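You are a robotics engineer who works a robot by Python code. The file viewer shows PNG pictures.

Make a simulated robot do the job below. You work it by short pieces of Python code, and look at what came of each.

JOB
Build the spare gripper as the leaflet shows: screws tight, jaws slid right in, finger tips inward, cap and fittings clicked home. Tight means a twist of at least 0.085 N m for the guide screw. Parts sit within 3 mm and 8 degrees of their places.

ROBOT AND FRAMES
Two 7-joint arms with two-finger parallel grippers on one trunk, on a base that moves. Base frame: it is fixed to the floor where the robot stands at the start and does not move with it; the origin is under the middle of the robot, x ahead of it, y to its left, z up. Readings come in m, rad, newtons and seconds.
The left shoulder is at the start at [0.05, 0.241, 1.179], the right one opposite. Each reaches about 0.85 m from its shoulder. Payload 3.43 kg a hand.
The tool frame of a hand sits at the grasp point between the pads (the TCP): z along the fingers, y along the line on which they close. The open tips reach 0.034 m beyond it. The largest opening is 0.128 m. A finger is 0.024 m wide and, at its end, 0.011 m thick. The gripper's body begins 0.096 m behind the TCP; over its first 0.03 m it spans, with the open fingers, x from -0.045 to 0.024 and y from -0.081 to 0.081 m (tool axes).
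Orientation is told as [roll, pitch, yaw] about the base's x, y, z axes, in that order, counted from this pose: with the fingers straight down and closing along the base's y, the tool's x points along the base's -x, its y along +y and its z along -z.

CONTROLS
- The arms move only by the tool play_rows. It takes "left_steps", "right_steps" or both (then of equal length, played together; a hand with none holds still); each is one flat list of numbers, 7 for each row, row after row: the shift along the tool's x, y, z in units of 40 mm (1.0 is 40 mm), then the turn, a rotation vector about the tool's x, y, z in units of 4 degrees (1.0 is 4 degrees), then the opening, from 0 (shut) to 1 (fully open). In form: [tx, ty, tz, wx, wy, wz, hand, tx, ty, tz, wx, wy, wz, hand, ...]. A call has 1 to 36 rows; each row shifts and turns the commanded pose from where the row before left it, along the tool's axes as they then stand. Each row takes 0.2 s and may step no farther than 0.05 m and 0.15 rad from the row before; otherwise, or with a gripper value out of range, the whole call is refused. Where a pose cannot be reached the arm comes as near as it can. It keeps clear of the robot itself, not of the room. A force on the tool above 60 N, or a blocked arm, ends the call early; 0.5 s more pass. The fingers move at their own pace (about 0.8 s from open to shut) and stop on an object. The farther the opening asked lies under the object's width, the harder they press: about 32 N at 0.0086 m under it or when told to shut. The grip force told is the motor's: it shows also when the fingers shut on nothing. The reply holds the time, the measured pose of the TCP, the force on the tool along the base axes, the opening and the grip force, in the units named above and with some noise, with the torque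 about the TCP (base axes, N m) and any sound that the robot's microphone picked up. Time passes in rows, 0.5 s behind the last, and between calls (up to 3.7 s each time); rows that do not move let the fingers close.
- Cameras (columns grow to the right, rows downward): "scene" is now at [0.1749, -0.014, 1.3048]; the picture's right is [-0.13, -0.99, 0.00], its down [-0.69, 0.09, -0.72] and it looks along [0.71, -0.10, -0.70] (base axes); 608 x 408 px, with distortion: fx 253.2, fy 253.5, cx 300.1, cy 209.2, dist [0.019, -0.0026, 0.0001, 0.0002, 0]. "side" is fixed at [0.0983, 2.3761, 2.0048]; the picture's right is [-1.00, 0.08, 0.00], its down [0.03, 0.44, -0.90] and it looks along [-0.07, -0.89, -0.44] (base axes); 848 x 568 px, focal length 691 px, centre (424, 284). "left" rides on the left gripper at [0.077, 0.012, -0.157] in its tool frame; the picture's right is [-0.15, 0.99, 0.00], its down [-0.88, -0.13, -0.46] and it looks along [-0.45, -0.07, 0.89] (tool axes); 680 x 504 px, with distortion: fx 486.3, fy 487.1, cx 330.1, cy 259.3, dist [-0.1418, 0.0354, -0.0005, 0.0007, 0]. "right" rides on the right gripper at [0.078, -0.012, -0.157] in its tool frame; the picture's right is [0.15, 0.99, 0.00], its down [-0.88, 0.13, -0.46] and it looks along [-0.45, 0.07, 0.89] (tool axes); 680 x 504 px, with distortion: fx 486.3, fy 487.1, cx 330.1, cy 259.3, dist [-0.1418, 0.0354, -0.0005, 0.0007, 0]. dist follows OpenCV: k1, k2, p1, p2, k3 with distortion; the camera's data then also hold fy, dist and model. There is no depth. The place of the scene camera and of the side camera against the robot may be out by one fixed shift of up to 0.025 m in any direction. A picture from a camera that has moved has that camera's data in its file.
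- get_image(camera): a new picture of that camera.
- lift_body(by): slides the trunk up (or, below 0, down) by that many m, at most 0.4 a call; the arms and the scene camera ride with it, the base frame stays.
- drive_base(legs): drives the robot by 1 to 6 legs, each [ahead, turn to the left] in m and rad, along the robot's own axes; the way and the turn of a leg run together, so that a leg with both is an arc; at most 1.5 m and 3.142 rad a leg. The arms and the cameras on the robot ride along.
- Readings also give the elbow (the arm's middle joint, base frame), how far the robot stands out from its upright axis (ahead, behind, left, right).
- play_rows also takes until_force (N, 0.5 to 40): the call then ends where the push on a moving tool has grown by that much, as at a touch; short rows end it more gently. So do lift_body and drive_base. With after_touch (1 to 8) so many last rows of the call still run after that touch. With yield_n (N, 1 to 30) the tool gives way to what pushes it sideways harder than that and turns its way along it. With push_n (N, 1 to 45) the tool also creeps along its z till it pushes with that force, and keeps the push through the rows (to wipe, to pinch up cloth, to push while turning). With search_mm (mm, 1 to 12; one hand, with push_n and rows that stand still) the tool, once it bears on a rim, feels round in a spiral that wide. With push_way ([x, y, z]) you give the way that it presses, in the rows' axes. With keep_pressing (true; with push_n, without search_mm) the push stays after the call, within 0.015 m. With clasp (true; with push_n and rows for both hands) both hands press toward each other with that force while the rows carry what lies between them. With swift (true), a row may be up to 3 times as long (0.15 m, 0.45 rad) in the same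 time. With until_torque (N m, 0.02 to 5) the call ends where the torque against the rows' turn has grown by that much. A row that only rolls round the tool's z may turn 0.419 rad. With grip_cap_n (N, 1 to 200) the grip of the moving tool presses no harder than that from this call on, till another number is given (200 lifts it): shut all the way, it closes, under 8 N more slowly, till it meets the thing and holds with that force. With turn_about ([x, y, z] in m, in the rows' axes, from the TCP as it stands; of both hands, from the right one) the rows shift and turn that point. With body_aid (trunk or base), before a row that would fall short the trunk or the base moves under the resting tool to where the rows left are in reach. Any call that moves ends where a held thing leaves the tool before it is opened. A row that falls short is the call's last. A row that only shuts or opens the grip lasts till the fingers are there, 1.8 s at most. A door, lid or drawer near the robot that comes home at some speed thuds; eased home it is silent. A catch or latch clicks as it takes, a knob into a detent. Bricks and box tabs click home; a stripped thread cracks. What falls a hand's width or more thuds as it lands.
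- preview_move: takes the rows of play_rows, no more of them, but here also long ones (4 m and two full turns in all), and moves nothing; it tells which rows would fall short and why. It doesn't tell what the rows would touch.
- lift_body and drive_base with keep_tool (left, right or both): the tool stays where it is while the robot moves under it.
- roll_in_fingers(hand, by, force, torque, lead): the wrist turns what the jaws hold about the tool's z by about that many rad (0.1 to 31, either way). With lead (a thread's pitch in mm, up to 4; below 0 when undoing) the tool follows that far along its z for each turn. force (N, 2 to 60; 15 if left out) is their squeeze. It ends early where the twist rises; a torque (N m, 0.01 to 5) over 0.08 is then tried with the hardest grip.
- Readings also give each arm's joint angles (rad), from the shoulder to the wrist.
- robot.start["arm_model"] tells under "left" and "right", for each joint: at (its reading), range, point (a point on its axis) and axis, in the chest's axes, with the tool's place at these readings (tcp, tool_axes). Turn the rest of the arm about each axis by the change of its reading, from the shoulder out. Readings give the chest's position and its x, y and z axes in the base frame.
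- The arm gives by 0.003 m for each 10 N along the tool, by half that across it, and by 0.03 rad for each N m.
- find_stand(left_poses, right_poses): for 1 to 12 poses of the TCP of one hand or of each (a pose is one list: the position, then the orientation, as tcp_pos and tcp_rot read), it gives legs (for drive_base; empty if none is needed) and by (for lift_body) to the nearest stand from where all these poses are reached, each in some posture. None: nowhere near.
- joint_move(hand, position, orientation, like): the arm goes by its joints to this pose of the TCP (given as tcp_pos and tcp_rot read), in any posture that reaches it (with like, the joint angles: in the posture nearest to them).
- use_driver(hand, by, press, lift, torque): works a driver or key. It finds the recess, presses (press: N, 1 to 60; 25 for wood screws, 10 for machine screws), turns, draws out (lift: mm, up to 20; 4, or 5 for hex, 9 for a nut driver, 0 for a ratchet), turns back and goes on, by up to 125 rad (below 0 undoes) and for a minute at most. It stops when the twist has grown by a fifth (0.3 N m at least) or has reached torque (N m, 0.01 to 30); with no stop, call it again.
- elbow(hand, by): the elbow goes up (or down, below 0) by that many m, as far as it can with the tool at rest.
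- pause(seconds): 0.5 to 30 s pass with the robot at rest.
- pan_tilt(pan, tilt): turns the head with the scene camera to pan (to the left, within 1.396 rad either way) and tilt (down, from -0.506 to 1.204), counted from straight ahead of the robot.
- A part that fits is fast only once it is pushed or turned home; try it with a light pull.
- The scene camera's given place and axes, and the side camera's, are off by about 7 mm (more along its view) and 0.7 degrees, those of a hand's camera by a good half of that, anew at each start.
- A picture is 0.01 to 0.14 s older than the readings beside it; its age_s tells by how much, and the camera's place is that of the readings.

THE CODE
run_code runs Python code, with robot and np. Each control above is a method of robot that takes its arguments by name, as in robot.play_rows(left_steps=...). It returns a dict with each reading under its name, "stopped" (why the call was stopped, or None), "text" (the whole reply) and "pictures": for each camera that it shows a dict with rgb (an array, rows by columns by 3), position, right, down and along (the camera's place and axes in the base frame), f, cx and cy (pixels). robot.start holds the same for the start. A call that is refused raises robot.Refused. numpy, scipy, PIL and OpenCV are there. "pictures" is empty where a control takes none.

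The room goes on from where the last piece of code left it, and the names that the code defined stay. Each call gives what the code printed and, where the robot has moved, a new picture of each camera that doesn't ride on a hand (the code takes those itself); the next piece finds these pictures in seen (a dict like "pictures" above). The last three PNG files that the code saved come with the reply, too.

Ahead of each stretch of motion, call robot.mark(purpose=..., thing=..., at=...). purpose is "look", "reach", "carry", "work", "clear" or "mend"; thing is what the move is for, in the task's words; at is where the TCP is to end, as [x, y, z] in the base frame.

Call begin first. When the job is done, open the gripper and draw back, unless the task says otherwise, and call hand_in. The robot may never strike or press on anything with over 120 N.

Request:
begin()

```text
The code runs in /workdir/runs/start0.
time_s: 0.0
left_tcp_pos: [0.2834, 0.1131, 1.1724]
left_tcp_rot: [-0.001, 0.002, -0.001]
left_wrist_force: [0.6, 0.0, -0.3]
left_ft_torque: [-0.01, -0.03, 0.0]
left_gripper_width: 0.1281
left_finger_force: 0.0
left_joint angles: [2.002, 0.574, -1.185, 2.051, -0.927, 1.904, -1.48]
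left_elbow: [0.2941, 0.3917, 1.2977]
right_tcp_pos: [0.3424, -0.1497, 1.1791]
right_tcp_rot: [-0.001, 0.001, 0.0]
right_wrist_force: [0.2, 0.6, 0.4]
right_ft_torque: [0.02, -0.04, -0.01]
right_gripper_width: 0.1278
right_finger_force: 0.1
right_joint angles: [1.93, 0.642, -1.183, 1.908, -1.052, 2.011, -1.7]
right_elbow: [0.2902, -0.4122, 1.2783]
trunk travel left (down, up): [-0.35, 0.051]
robot x, y, heading: [0.0011, 0.0023, -0.005]
stands out: [0.387, 0.28, 0.461, 0.479]
chest position: [-0.0011, -0.0012, 1.178]
chest axes: [[1.0, 0.0, 0.0], [0.0, 1.0, 0.0], [0.0, 0.0, 1.0]]
head pan, tilt: [-0.133, 0.77]
at 0 s; pictures: scene, side
```

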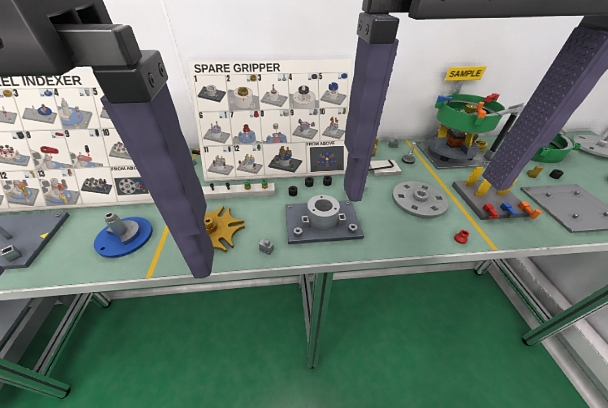

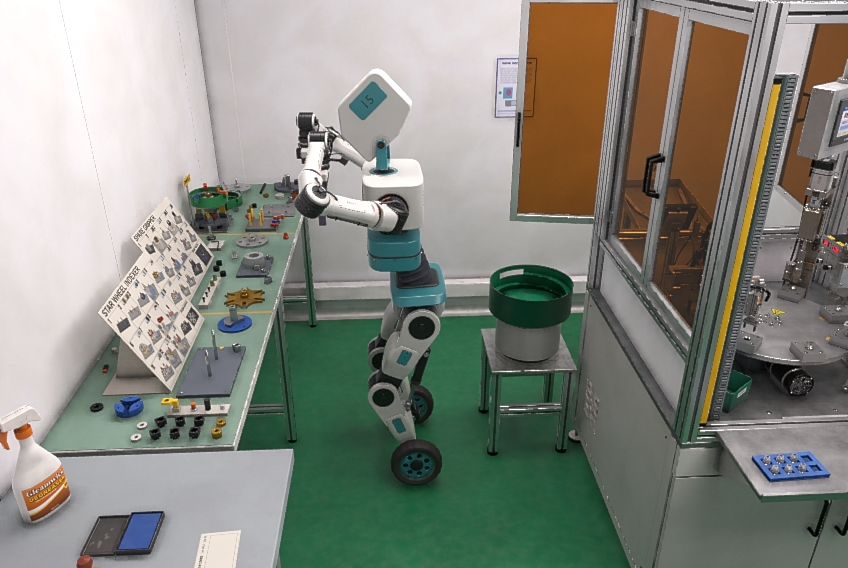

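```python
from PIL import Image
import cv2
print(robot.start.keys())
print(robot.start['arm_model'])
def save(name, rgb, scale=1, crop=None):
    a = rgb
    if crop is not None:
        x0,y0,x1,y1 = crop
        a = a[y0:y1, x0:x1]
    if scale!=1:
        a = cv2.resize(a, None, fx=scale, fy=scale, interpolation=cv2.INTER_CUBIC)
    Image.fromarray(np.ascontiguousarray(a).astype(np.uint8)).save(name)
r = robot.get_image(camera='scene')
print(r.keys())
for k,v in r['pictures'].items():
    print(k, {kk:vv for kk,vv in v.items() if kk!='rgb'})
S0 = r['pictures']['scene']
save('scene0.png', S0['rgb'], 4, (170,50,560,290))
L0 = robot.get_image(camera='left')['pictures']['left']
R0 = robot.get_image(camera='right')['pictures']['right']
save('l0.png', L0['rgb'],2); save('r0.png', R0['rgb'],2)
print({kk:vv for kk,vv in L0.items() if kk!='rgb'})
```

```text
dict_keys(['stopped', 'text', 'time_s', 'left_tcp_pos', 'left_tcp_rot', 'left_wrist_force', 'left_ft_torque', 'left_gripper_width', 'left_finger_force', 'left_joint angles', 'left_elbow', 'right_tcp_pos', 'right_tcp_rot', 'right_wrist_force', 'right_ft_torque', 'right_gripper_width', 'right_finger_force', 'right_joint angles', 'right_elbow', 'trunk travel left (down, up)', 'robot x, y, heading', 'stands out', 'chest position', 'chest axes', 'head pan, tilt', 'pictures', 'arm_model'])
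{'left': {'at': [2.00224, 0.57509, -1.1849, 2.05076, -0.92677, 1.90433, -1.47952], 'range': [[-1.15192, 2.96706], [-0.40143, 2.56563], [-2.56563, 2.56563], [0.03491, 2.51327], [-2.86234, 2.86234], [-2.00713, 2.00713], [-3.00197, 3.00197]], 'point': [[0.05, 0.1768, 0.0], [0.05, 0.2412, 0.0], [0.1209, 0.2917, 0.0326], [0.2923, 0.3942, 0.1199], [0.3004, 0.3064, 0.1627], [0.2829, 0.1145, 0.2296], [0.2829, 0.1144, 0.1746]], 'axis': [[0.0, -1.0, 0.0], [-0.4182, 0.0, 0.9083], [-0.7622, -0.5439, -0.351], [0.5735, -0.3159, -0.7559], [0.0856, 0.9407, -0.3282], [0.9959, -0.0909, -0.0008], [0.0009, 0.0008, 1.0]], 'slides': [False, False, False, False, False, False, False], 'tcp': [0.2827, 0.1143, -0.0064], 'tool_axes': [[-1.0, -0.0002, 0.0009], [-0.0002, 1.0, -0.0008], [-0.0009, -0.0008, -1.0]]}, 'right': {'at': [1.93086, 0.64228, -1.18281, 1.90799, -1.05296, 2.00992, -1.69943], 'range': [[-1.15192, 2.96706], [-0.40143, 2.56563], [-2.56563, 2.56563], [0.03491, 2.51327], [-2.86234, 2.86234], [-2.00713, 2.00713], [-3.00197, 3.00197]], 'point': [[0.05, -0.1767, 0.0], [0.05, -0.2411, 0.0], [0.1197, -0.2969, 0.0262], [0.29, -0.412, 0.0984], [0.3178, -0.3323, 0.1482], [0.3415, -0.1492, 0.235], [0.3415, -0.1492, 0.18]], 'axis': [[0.0, -1.0, 0.0], [0.3523, 0.0, -0.9359], [0.7493, -0.5991, 0.2821], [-0.5383, -0.303, 0.7864], [0.116, 0.8976, 0.4252], [-0.9918, 0.1281, 0.0], [0.0, 0.0, -1.0]], 'slides': [False, False, False, False, False, False, False], 'tcp': [0.3415, -0.1491, -0.001], 'tool_axes': [[-1.0, -0.0001, 0.0], [-0.0001, 1.0, 0.0], [0.0, 0.0, -1.0]]}}
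dict_keys(['stopped', 'text', 'taken', 'pictures'])
scene {'position': array([ 0.1749, -0.014 ,  1.3048]), 'right': array([-0.1326, -0.9912,  0.    ]), 'down': array([-0.6897,  0.0923, -0.7182]), 'along': array([ 0.7119, -0.0953, -0.6958]), 'f': 253.2, 'cx': 300.1, 'cy': 209.2, 'fy': 253.5, 'dist': array([ 0.019 , -0.0026,  0.0001,  0.0002,  0.    ]), 'model': 'radial', 'age_s': 0.046}
{'position': array([0.2034, 0.1257, 1.3305]), 'right': array([ 0.1455,  0.9893, -0.0013]), 'down': array([ 0.8807, -0.1289,  0.4557]), 'along': array([ 0.4506, -0.0674, -0.8902]), 'f': 486.3, 'cx': 330.1, 'cy': 259.3, 'fy': 487.1, 'dist': array([-0.1418,  0.0354, -0.0005,  0.0007,  0.    ]), 'model': 'radial', 'age_s': 0.052}
at 0 s; pictures: scene0.png, l0.png, r0.png
```

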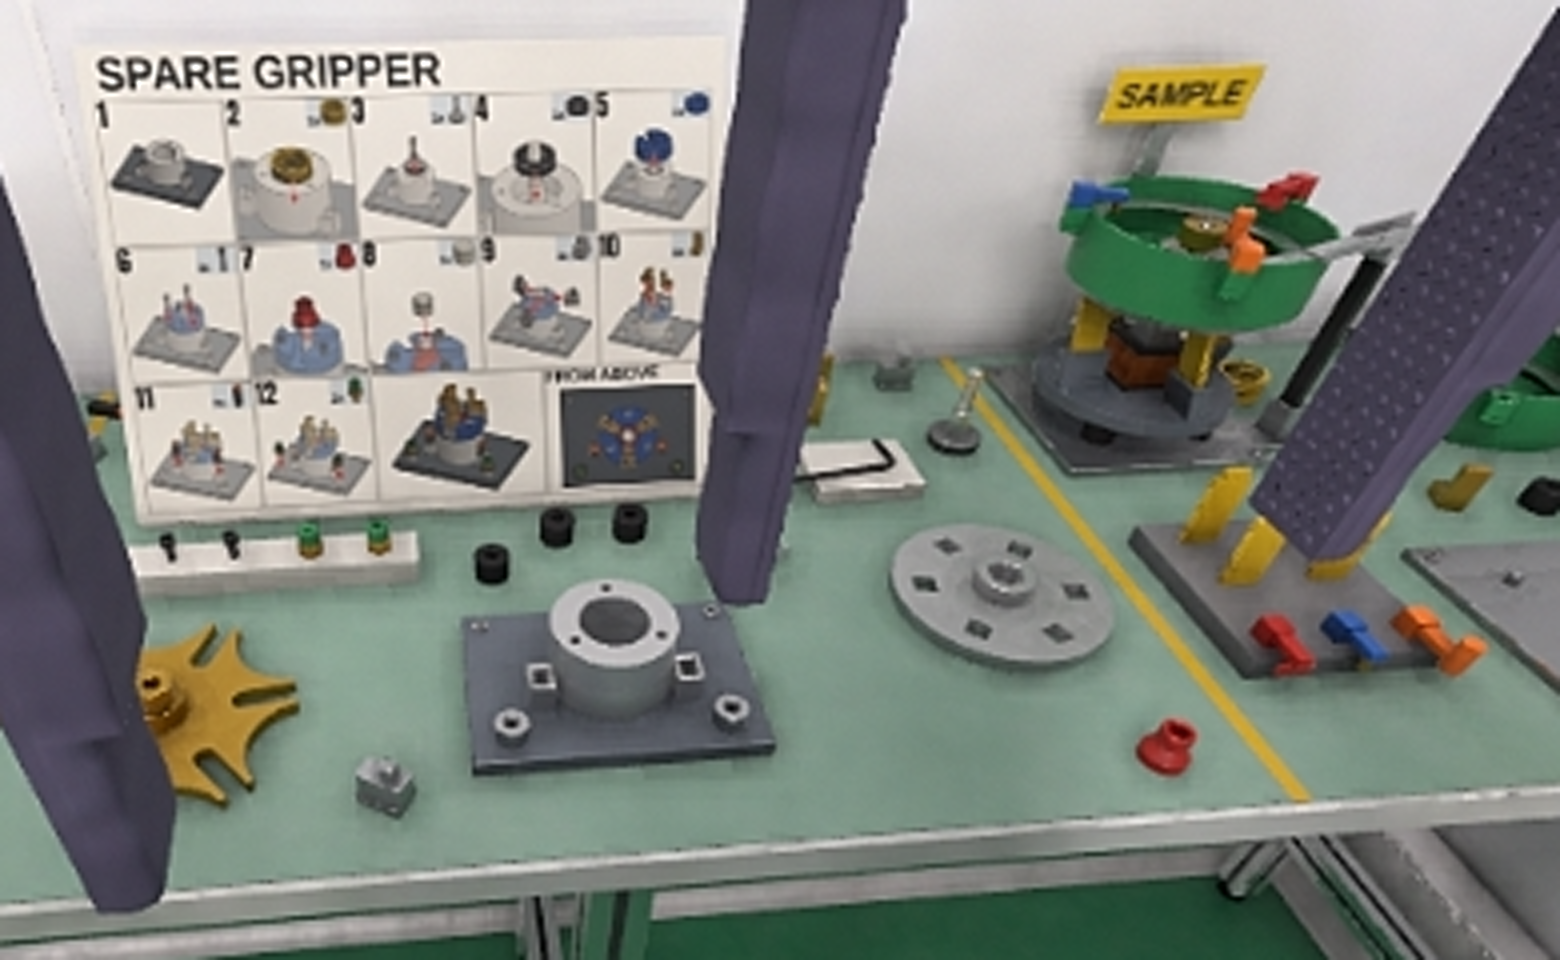

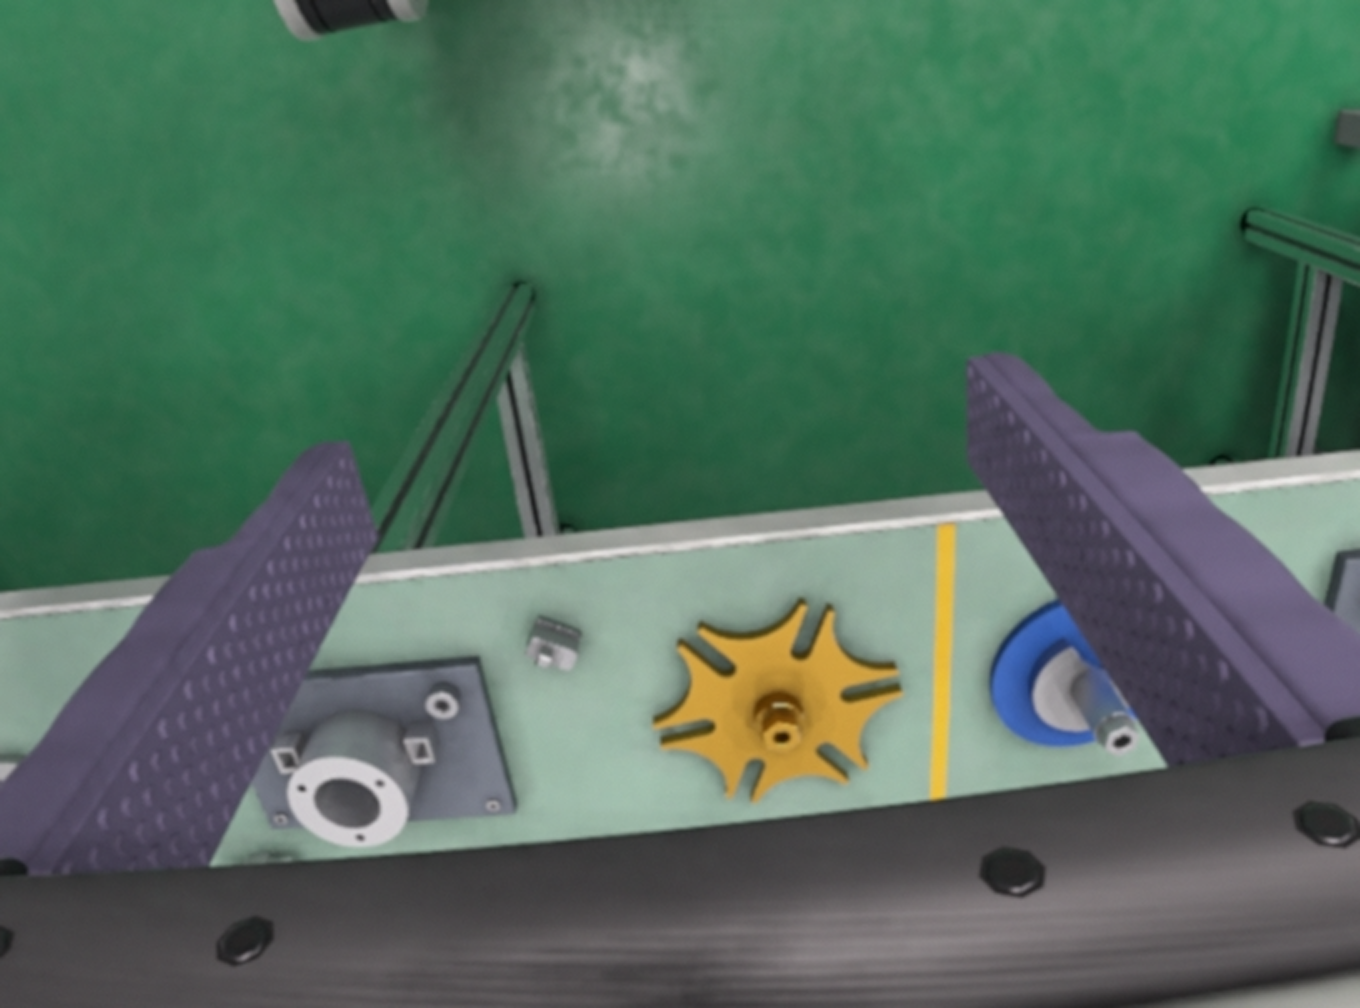

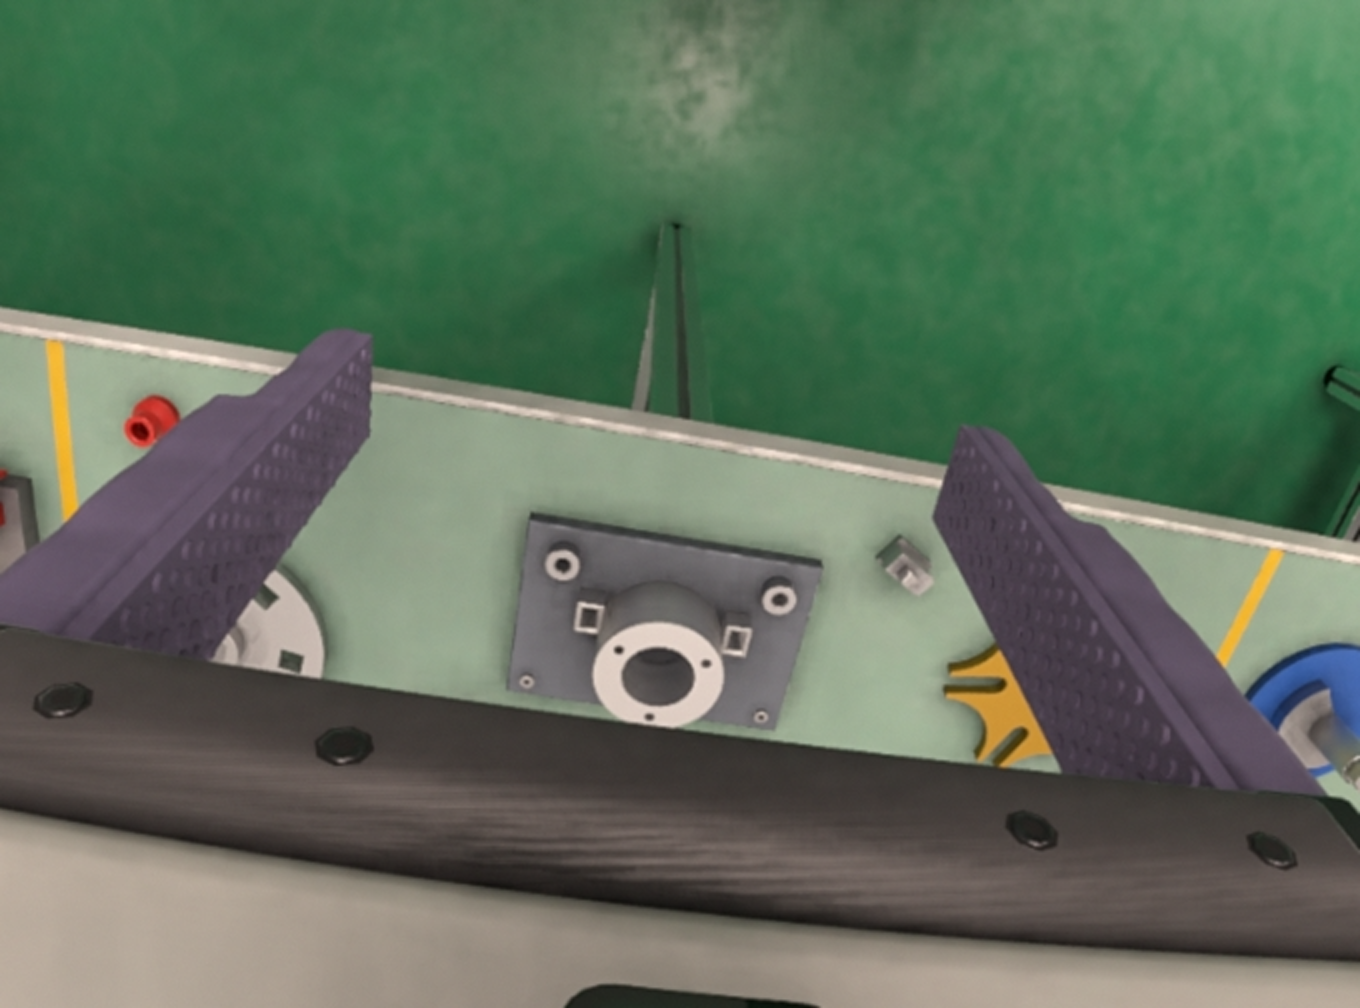

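```python
from scipy.spatial.transform import Rotation as Rot
import pickle, json
R0m = np.array([[-1,0,0],[0,1,0],[0,0,-1.]])
def rpy2R(rpy): return Rot.from_euler('xyz', rpy).as_matrix() @ R0m
def R2rpy(R): return Rot.from_matrix(R @ R0m.T).as_euler('xyz')
def grab(cam, n=4):
    ps = [robot.get_image(camera=cam)['pictures'][cam] for i in range(n)]
    p = dict(ps[-1])
    p['rgb'] = np.clip(np.mean([q['rgb'].astype(float) for q in ps],0),0,255).round().astype(np.uint8)
    for k in ['position','right','down','along']:
        p[k] = np.mean([q[k] for q in ps],0)
    p['cam']=cam
    return p
def Kd(p):
    K = np.array([[p['f'],0,p['cx']],[0,p.get('fy',p['f']),p['cy']],[0,0,1.]])
    d = np.array(p.get('dist',np.zeros(5)),float)
    return K,d
def camR(p):
    M = np.array([p['right'],p['down'],p['along']]).T
    U,_,Vt = np.linalg.svd(M); return U@Vt
def ray(p, uv):
    K,d = Kd(p)
    x = cv2.undistortPointsIter(np.array([[uv]],float),K,d,None,None,(cv2.TERM_CRITERIA_COUNT|cv2.TERM_CRITERIA_EPS,50,1e-10))[0,0]
    v = camR(p)@np.array([x[0],x[1],1.]); return np.array(p['position']), v/np.linalg.norm(v)
def onz(p,uv,z):
    o,v = ray(p,uv); return o+v*(z-o[2])/v[2]
def proj(p,X):
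    K,d = Kd(p); X=np.atleast_2d(np.array(X,float))
    Xc = (X-p['position'])@camR(p)
    return cv2.projectPoints(Xc,np.zeros(3),np.zeros(3),K,d)[0][:,0]
def tri(*obs):
    A=np.zeros((3,3));b=np.zeros(3)
    for p,uv in obs:
        o,v=ray(p,uv); M=np.eye(3)-np.outer(v,v); A+=M;b+=M@o
    X=np.linalg.solve(A,b)
    return X,[np.round(proj(p,X)[0]-np.array(uv),1) for p,uv in obs]
np.set_printoptions(precision=4,suppress=True,linewidth=160)
S0=grab('scene',12); D0=grab('side',12); L0=grab('left',6); R0=grab('right',6)
save('a.png', S0['rgb'], 9, (185,55,360,190))
save('b.png', D0['rgb'], 6, (90,165,320,370))
print(robot.start['text'])
# first estimates
print('housing top', tri((S0,(170+614/4,50+622/4)),(L0,(348/2,801/2)),(R0,(658/2,675/2))))
print('plate front right', tri((S0,(170+773/4,50+745/4)),(R0,(531/2,517/2))))
print('plate front left', tri((S0,(170+474/4,50+767/4)),(R0,(821/2,566/2)),(L0,(480/2,661/2))))
```

```text
time_s: 0.0
left_tcp_pos: [0.2834, 0.1131, 1.1724]
left_tcp_rot: [-0.001, 0.002, -0.001]
left_wrist_force: [0.6, 0.0, -0.3]
left_ft_torque: [-0.01, -0.03, 0.0]
left_gripper_width: 0.1281
left_finger_force: 0.0
left_joint angles: [2.002, 0.574, -1.185, 2.051, -0.927, 1.904, -1.48]
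left_elbow: [0.2941, 0.3917, 1.2977]
right_tcp_pos: [0.3424, -0.1497, 1.1791]
right_tcp_rot: [-0.001, 0.001, 0.0]
right_wrist_force: [0.2, 0.6, 0.4]
right_ft_torque: [0.02, -0.04, -0.01]
right_gripper_width: 0.1278
right_finger_force: 0.1
right_joint angles: [1.93, 0.642, -1.183, 1.908, -1.052, 2.011, -1.7]
right_elbow: [0.2902, -0.4122, 1.2783]
trunk travel left (down, up): [-0.35, 0.051]
robot x, y, heading: [0.0011, 0.0023, -0.005]
stands out: [0.387, 0.28, 0.461, 0.479]
chest position: [-0.0011, -0.0012, 1.178]
chest axes: [[1.0, 0.0, 0.0], [0.0, 1.0, 0.0], [0.0, 0.0, 1.0]]
head pan, tilt: [-0.133, 0.77]
housing top (array([ 0.573 , -0.1172,  0.9142]), [array([-1.2,  2.1]), array([-2.6,  1.7]), array([-0.6,  2.5])])
plate front right (array([ 0.4999, -0.1933,  0.8889]), [array([0.3, 0.3]), array([0.4, 0.9])])
plate front left (array([ 0.5216, -0.0321,  0.8628]), [array([-1.2,  2.4]), array([-0.5,  1.6]), array([-2.2,  2.9])])
at 0 s; pictures: a.png, b.png
```

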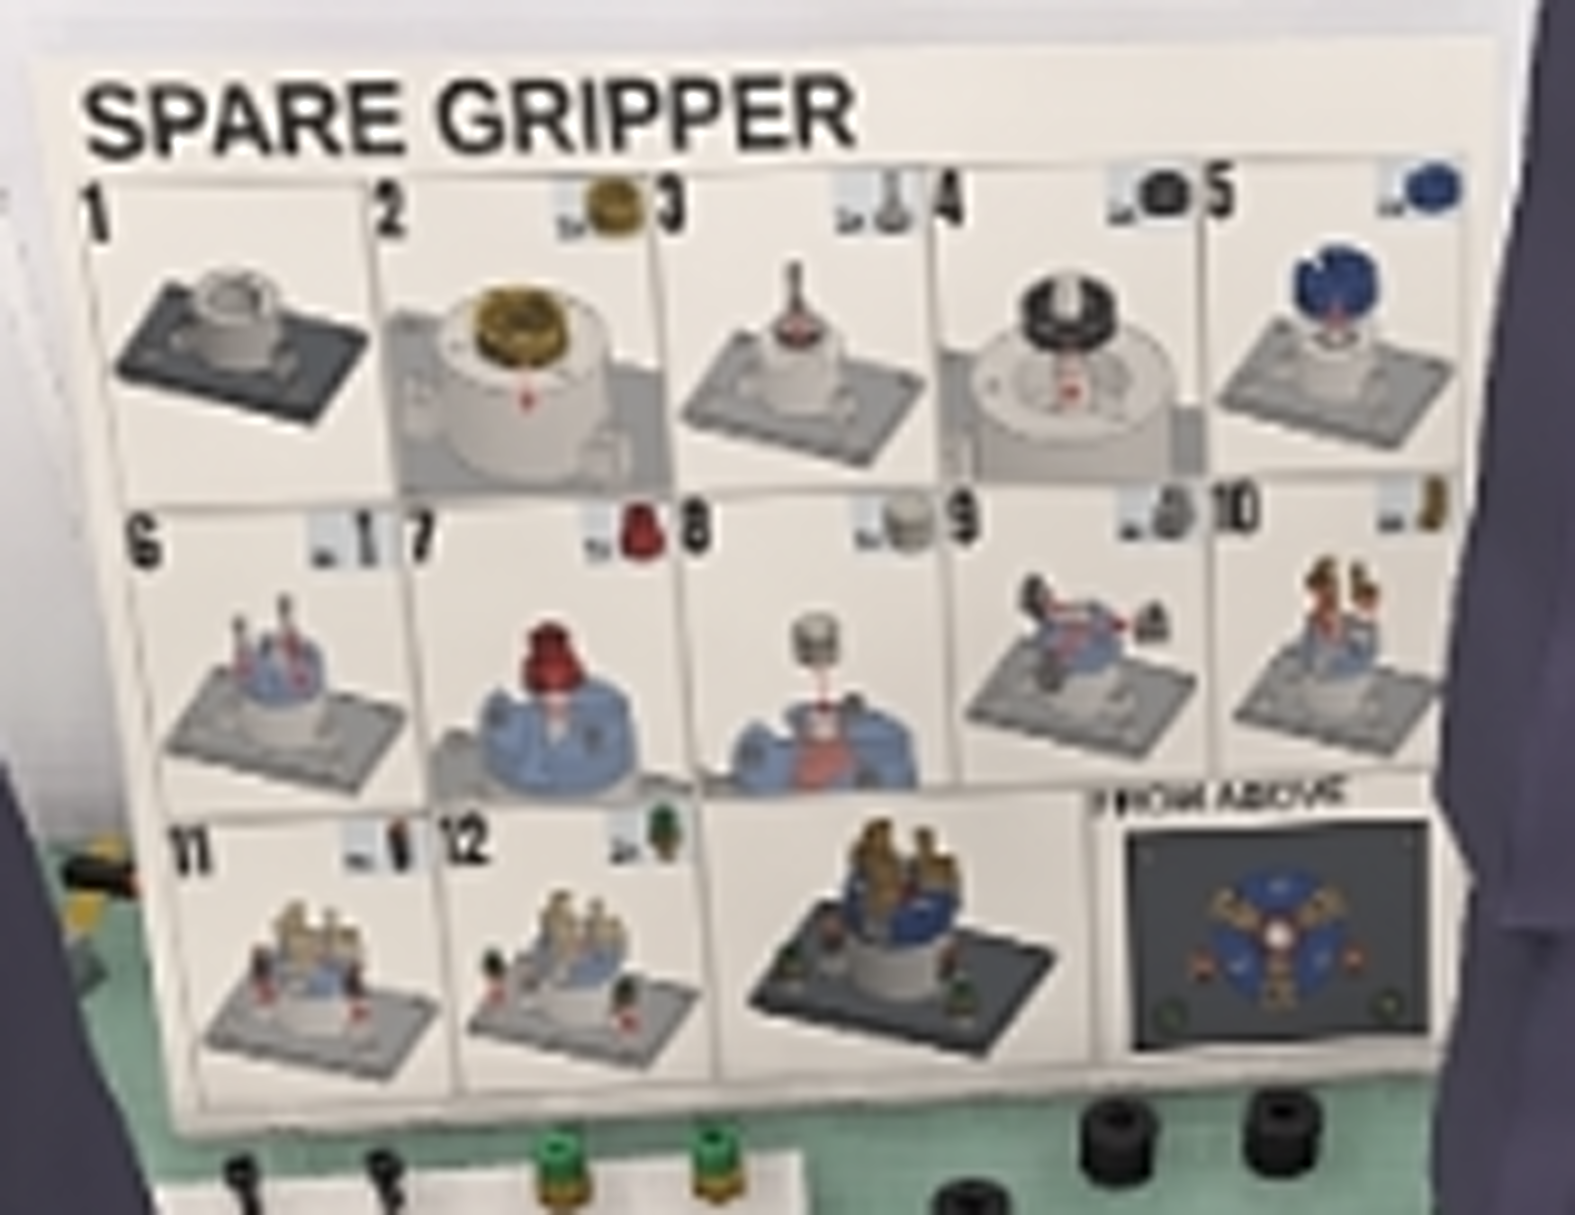

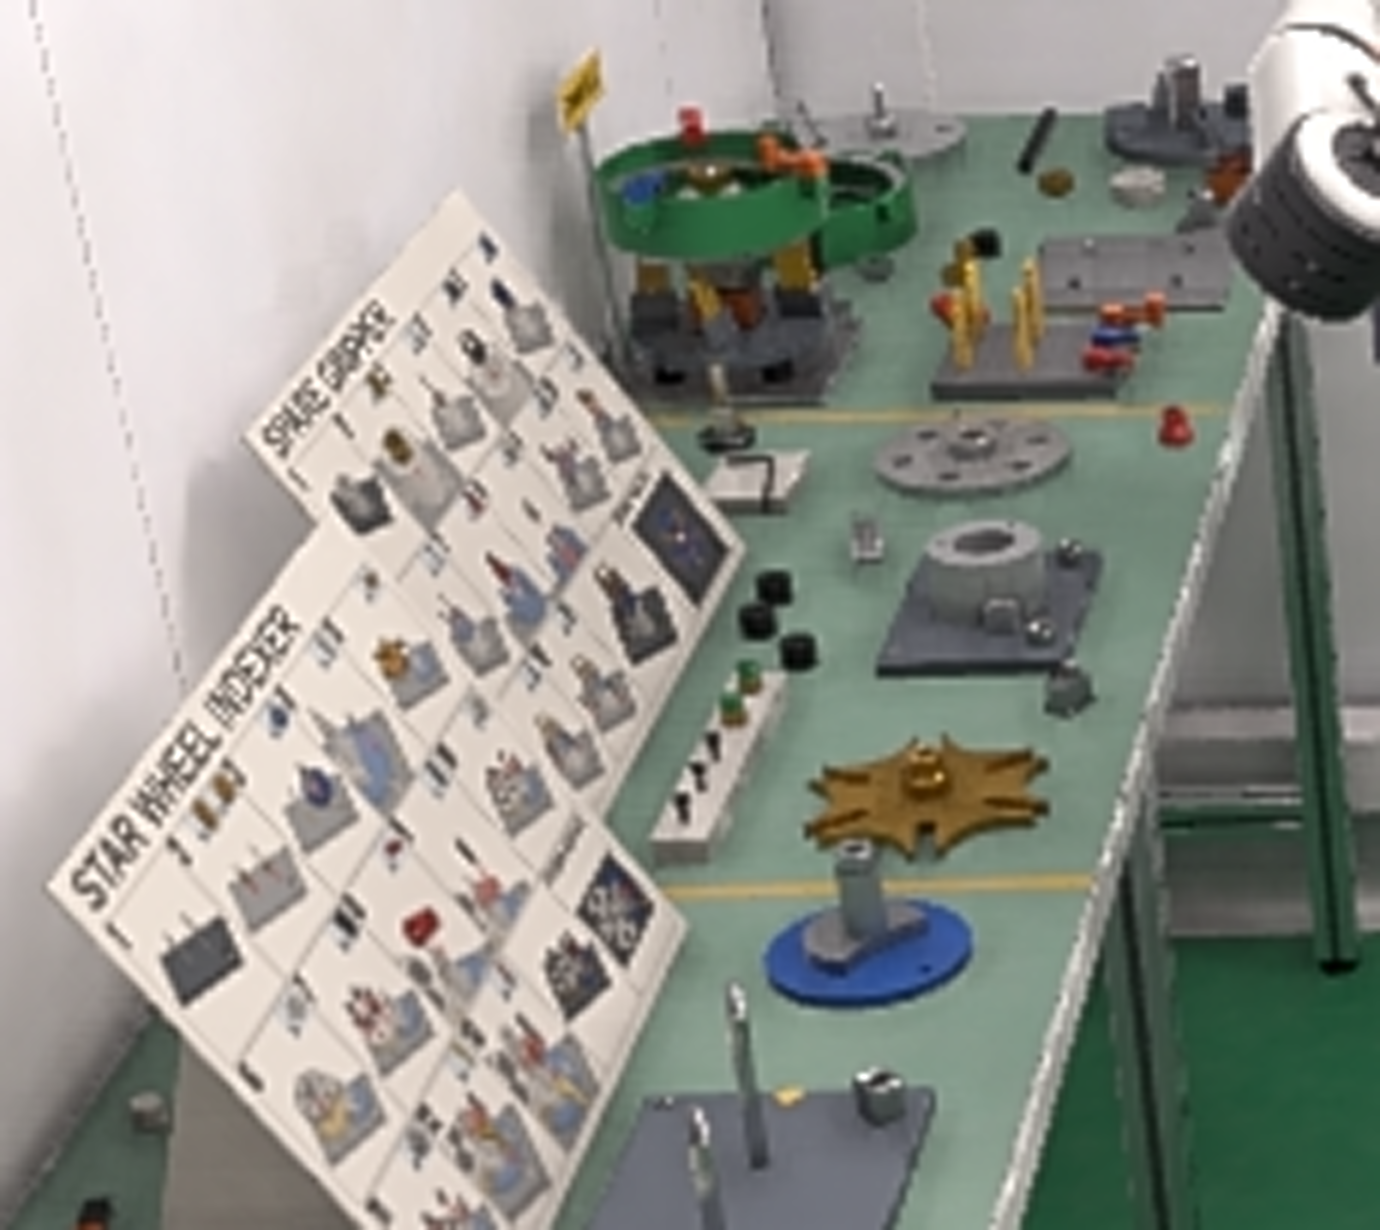

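```python
save('a.png', D0['rgb'], 7, (30,320,260,470))
save('b.png', S0['rgb'], 8, (410,90,608,260))
save('c.png', D0['rgb'], 11, (180,165,310,265))
```

```text
at 0 s; pictures: a.png, b.png, c.png
```

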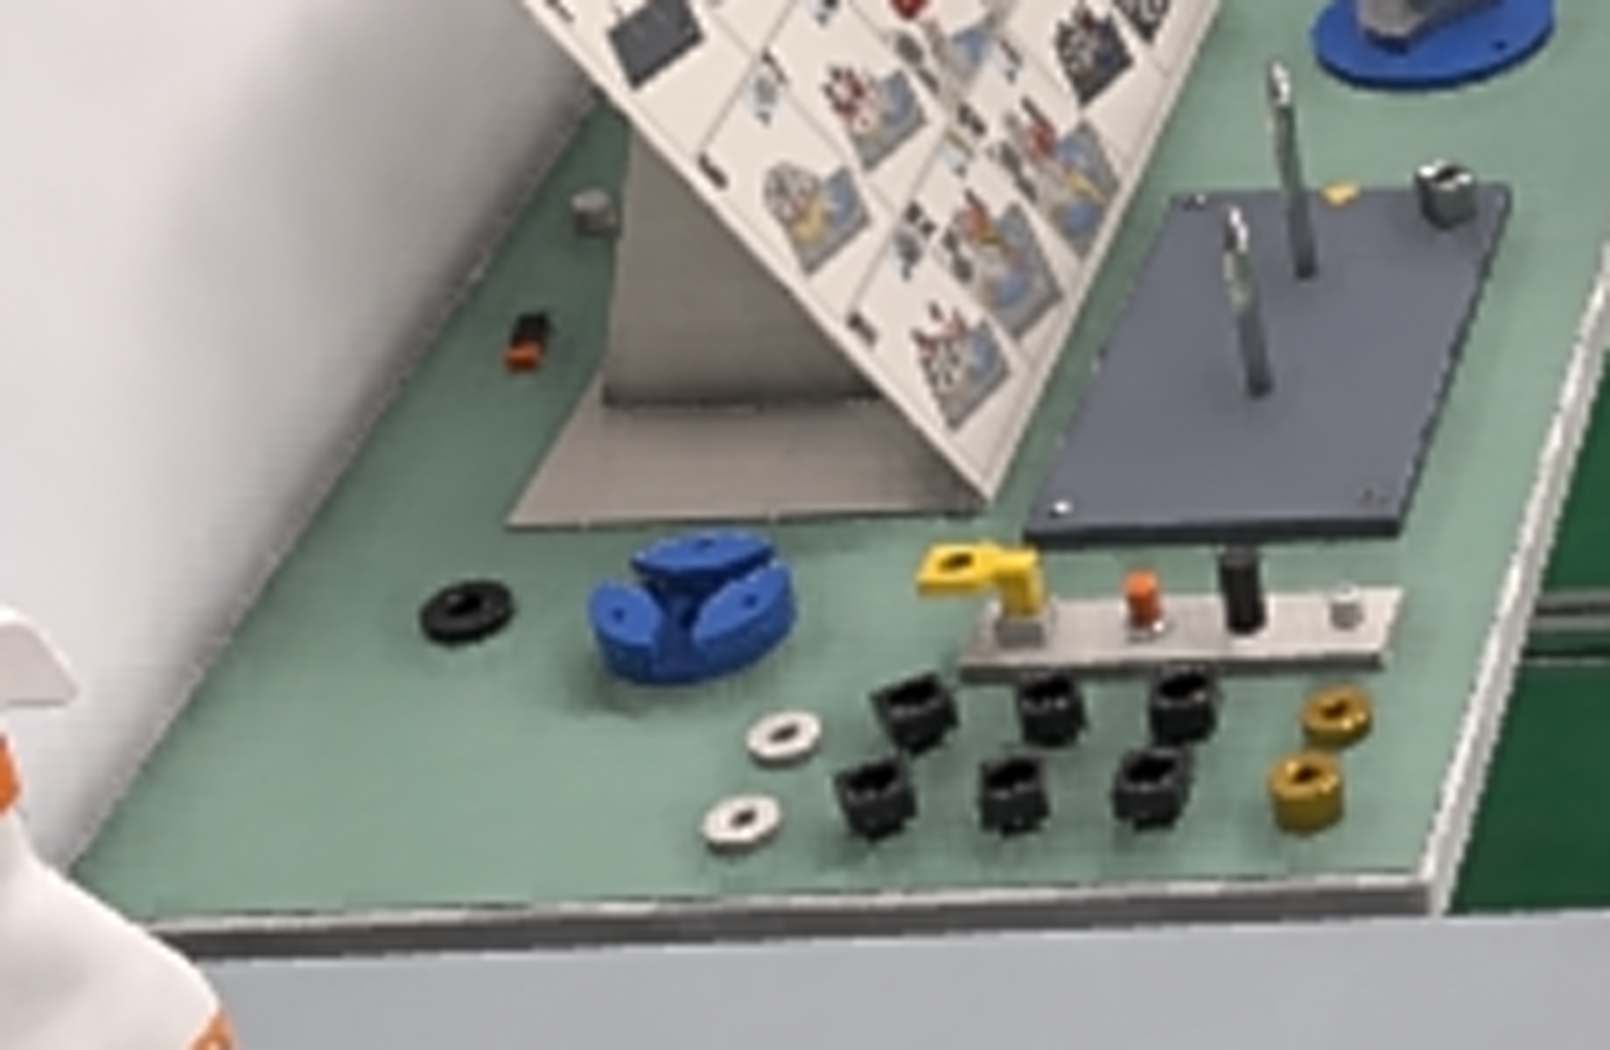

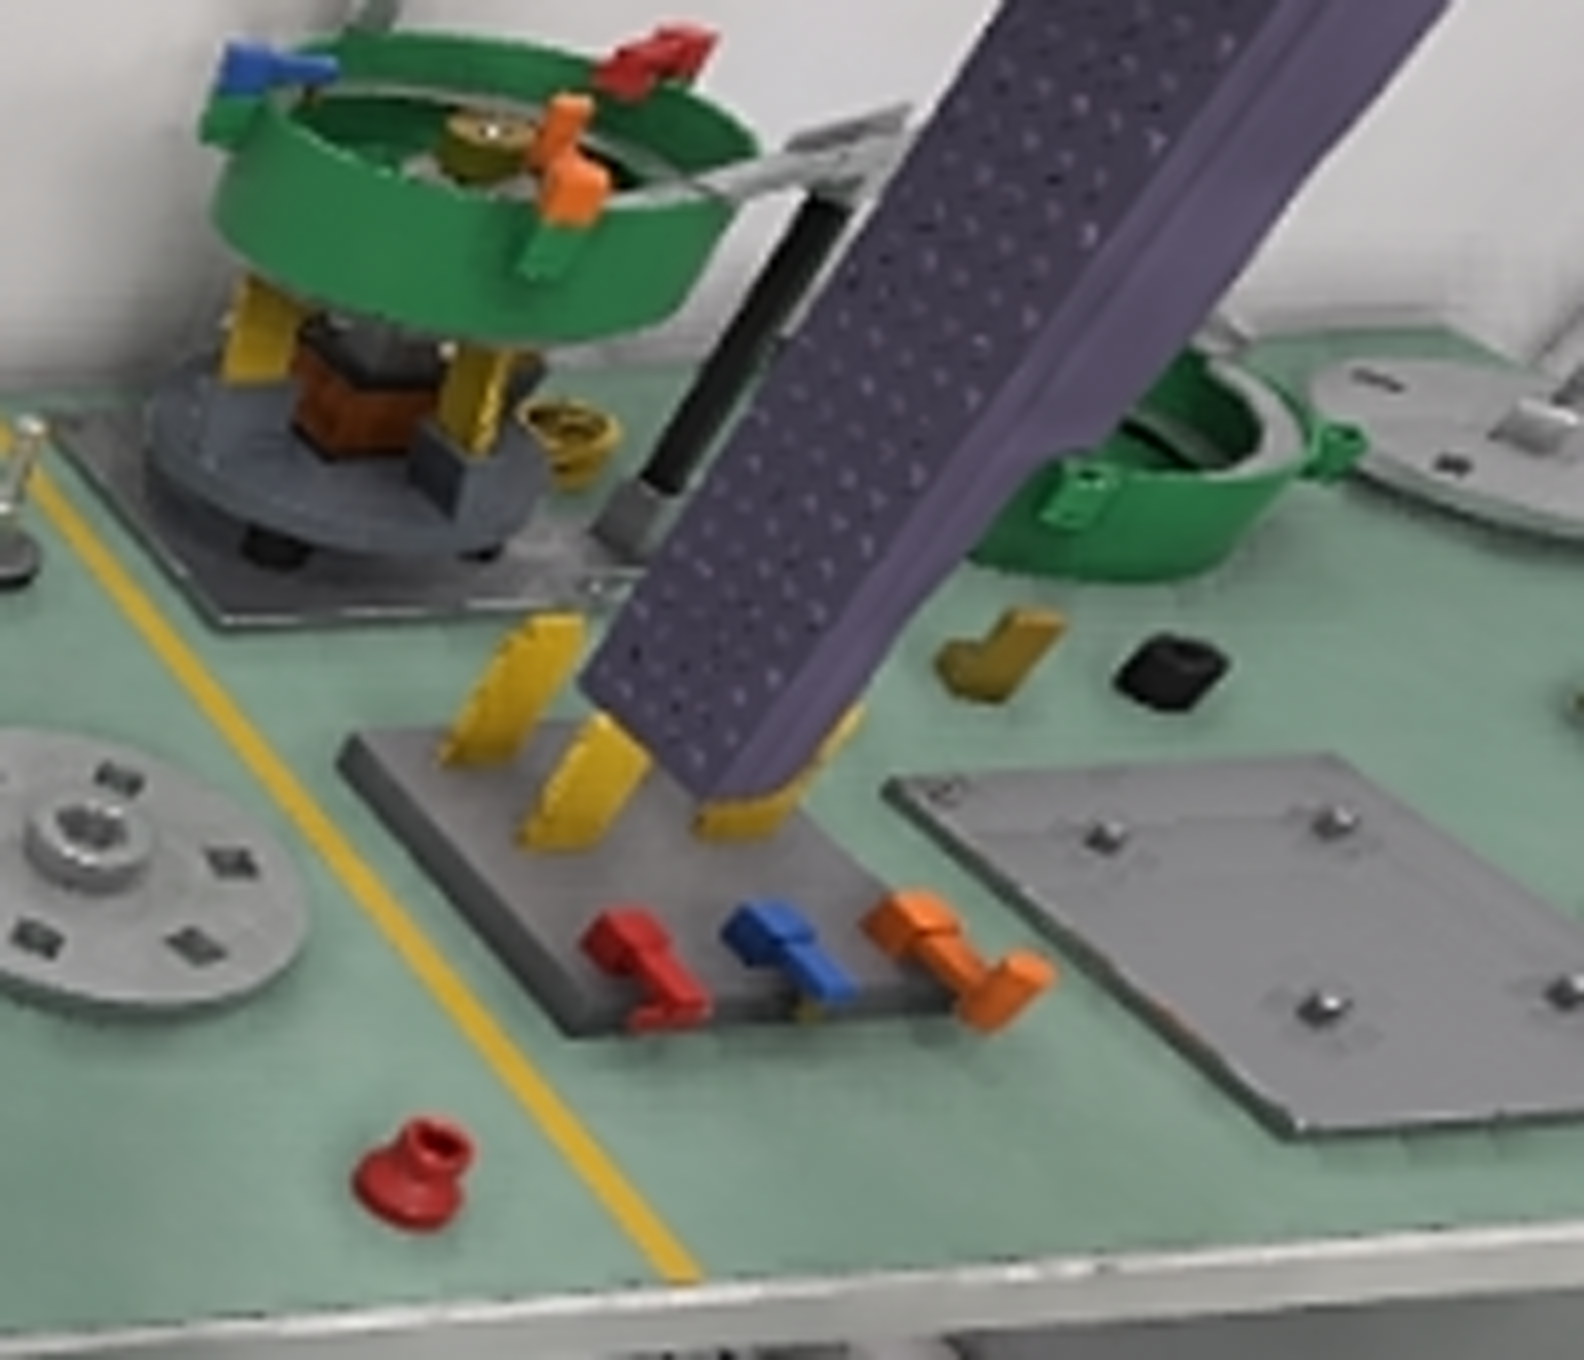

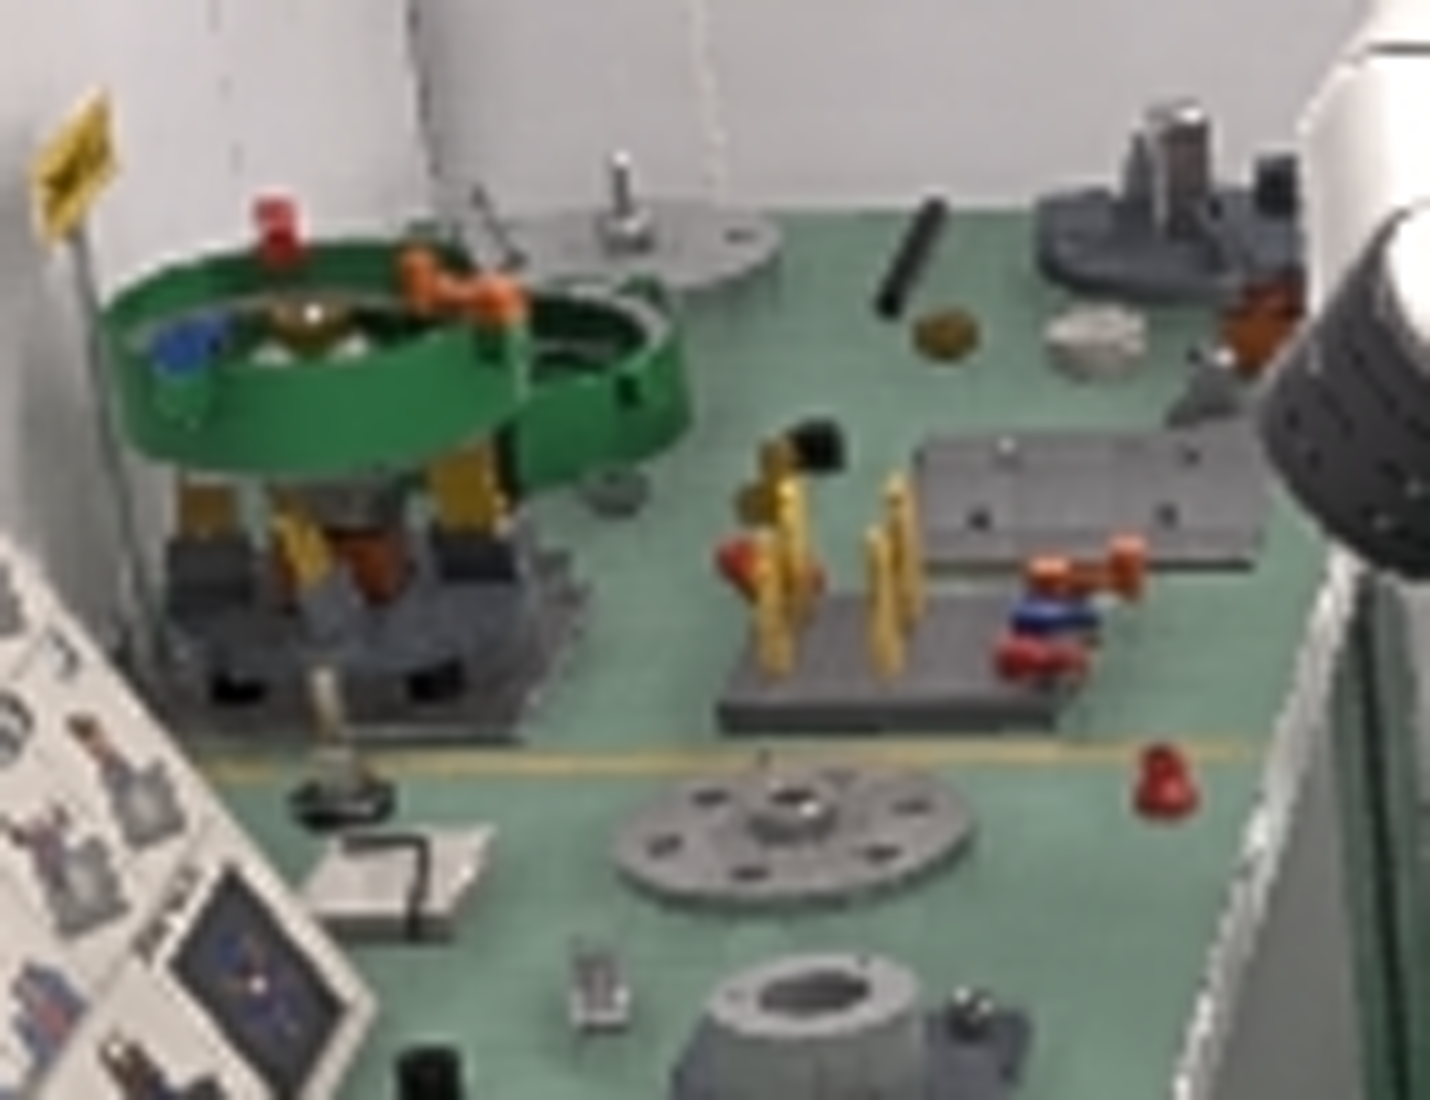

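```python
print({k:v for k,v in D0.items() if k!='rgb'})
def s4(u,v): return (170+(u+.5)/4-.5,50+(v+.5)/4-.5)
def d6(u,v): return (90+(u+.5)/6-.5,165+(v+.5)/6-.5)
def d7(u,v): return (30+(u+.5)/7-.5,320+(v+.5)/7-.5)
def d11(u,v): return (180+(u+.5)/11-.5,165+(v+.5)/11-.5)
h2=lambda u,v:((u+.5)/2-.5,(v+.5)/2-.5)
print('housing top', tri((S0,s4(614,622)),(L0,h2(348,801)),(R0,h2(658,675)),(D0,d6(983,540))))
print('red top', tri((S0,s4(1180,730)),(R0,h2(140,430)),(D0,d11(1162,752))))
print('jaw top', tri((S0,s4(390,768)),(L0,h2(546,657)),(R0,h2(912,580)),(D0,d6(1070,668))))
print('yellow line L front', tri((S0,(148,278)),(L0,h2(947,526)),(R0,h2(1277,552)),(D0,d6(1090,883))))
print('yellow line R front', tri((S0,s4(1302,798)),(R0,h2(54,342)),(D0,d11(1250,748))))
print('leaflet TL', tri((S0,s4(76,46)),(D0,d6(242,440))))
print('leaflet TR', tri((S0,s4(724,38)),(D0,d6(460,190))))
print('leaflet BR', tri((S0,s4(722,495)),(D0,d6(748,545))))
zb=0.865
for n,uv in dict(guide=d7(692,640),seal=d7(466,618),cap=d7(592,222),sensor=d7(528,350),brass1=d7(1336,725),brass2=d7(1305,810),benchL_front=d7(1430,880),benchL_back=d7(70,870),
   brassR=d11(946,345),piston=d11(343,815),jaw2=d11(600,1015),gray=d11(615,500),redR=d11(770,580),finger=d11(760,510),black=d11(815,460),leaf2BL=d7(990,500),leaf2back=d7(508,525),benchR_back=d11(440,215)).items():
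    print(n,onz(D0,uv,zb))
print('--scene')
for n,uv in dict(piston=s4(953,443),jaw3=s4(893,380),finger2=s4(818,412),sensor=s4(103,410),gray=s4(95,452),yellow=s4(97,430),brassS=s4(1242,395),finger=s4(1452,500),black=s4(1540,505),key=s4(880,465),fit1=s4(310,560),fit2=s4(378,555),screw=s4(170,570),wallR=s4(945,358),leafBL=s4(140,525),leafBR=s4(722,498),red=s4(1165,755),jaw1=s4(385,795)).items():
    print(n,onz(S0,uv,zb))
save('a.png', S0['rgb'], 6, (0,50,260,290))
```

```text
{'position': array([0.0983, 2.3761, 2.0048]), 'right': array([-0.9971,  0.0759,  0.    ]), 'down': array([ 0.0338,  0.4433, -0.8957]), 'along': array([-0.068 , -0.8931, -0.4446]), 'f': 691.0, 'cx': 424.0, 'cy': 284.0, 'age_s': 0.105, 'cam': 'side'}
housing top (array([ 0.5717, -0.1168,  0.9159]), [array([-0.9,  2.3]), array([-2.8,  2.1]), array([0.2, 2.7]), array([-0. ,  0.1])])
red top (array([ 0.4807, -0.4037,  0.8891]), [array([-2.4,  1.4]), array([-3.6,  1.4]), array([ 0.2, -0.4])])
jaw top (array([0.5071, 0.0128, 0.8864]), [array([-1.1,  3.2]), array([-2.6,  2.6]), array([ 0.7, -0.6]), array([-1.1, -0.5])])
yellow line L front (array([0.4715, 0.2442, 0.8583]), [array([0.7, 3.1]), array([-1.7,  1.7]), array([ 3.8, -1.1]), array([-1.7, -0.4])])
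yellow line R front (array([ 0.4505, -0.4639,  0.8634]), [array([-3.2,  0.2]), array([-4.6,  3. ]), array([1.1, 0. ])])
leaflet TL (array([0.918 , 0.1684, 1.1211]), [array([-0.1,  2.6]), array([-0.7, -1.6])])
leaflet TR (array([ 0.9014, -0.2438,  1.1206]), [array([-0.3,  0.9]), array([-0.1, -0.6])])
leaflet BR (array([ 0.7513, -0.2377,  0.8659]), [array([-0.1,  0.4]), array([-0.2, -0.2])])
guide [0.7807 0.7968 0.865 ]
seal [0.8727 0.7757 0.865 ]
cap [0.9179 0.4815 0.865 ]
sensor [0.9118 0.5843 0.865 ]
brass1 [0.5224 0.8692 0.865 ]
brass2 [0.5244 0.9192 0.865 ]
benchL_front [0.4719 0.9627 0.865 ]
benchL_back [0.9631 0.9198 0.865 ]
brassR [ 0.6376 -0.9599  0.865 ]
piston [ 0.8001 -0.4178  0.865 ]
jaw2 [ 0.6683 -0.2173  0.865 ]
gray [ 0.7536 -0.7664  0.865 ]
redR [ 0.6727 -0.6639  0.865 ]
finger [ 0.6896 -0.7492  0.865 ]
black [ 0.675  -0.8106  0.865 ]
leaf2BL [0.689  0.7107 0.865 ]
leaf2back [0.8774 0.7136 0.865 ]
benchR_back [ 0.9019 -1.1678  0.865 ]
--scene
piston [ 0.7959 -0.4341  0.865 ]
jaw3 [ 0.893  -0.4255  0.865 ]
finger2 [ 0.8533 -0.3462  0.865 ]
sensor [0.9326 0.2265 0.865 ]
gray [0.8715 0.223  0.865 ]
yellow [0.9029 0.2265 0.865 ]
brassS [ 0.8302 -0.6965  0.865 ]
finger [ 0.6774 -0.7515  0.865 ]
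black [ 0.6637 -0.807   0.865 ]
key [ 0.7752 -0.3671  0.865 ]
fit1 [0.7194 0.058  0.865 ]
fit2 [0.7186 0.0122 0.865 ]
screw [0.7211 0.1505 0.865 ]
wallR [ 0.9222 -0.4843  0.865 ]
leafBL [0.7739 0.1769 0.865 ]
leafBR [ 0.7507 -0.2378  0.865 ]
red [ 0.4856 -0.415   0.865 ]
jaw1 [0.5147 0.0148 0.865 ]
at 0 s; pictures: a.png
```

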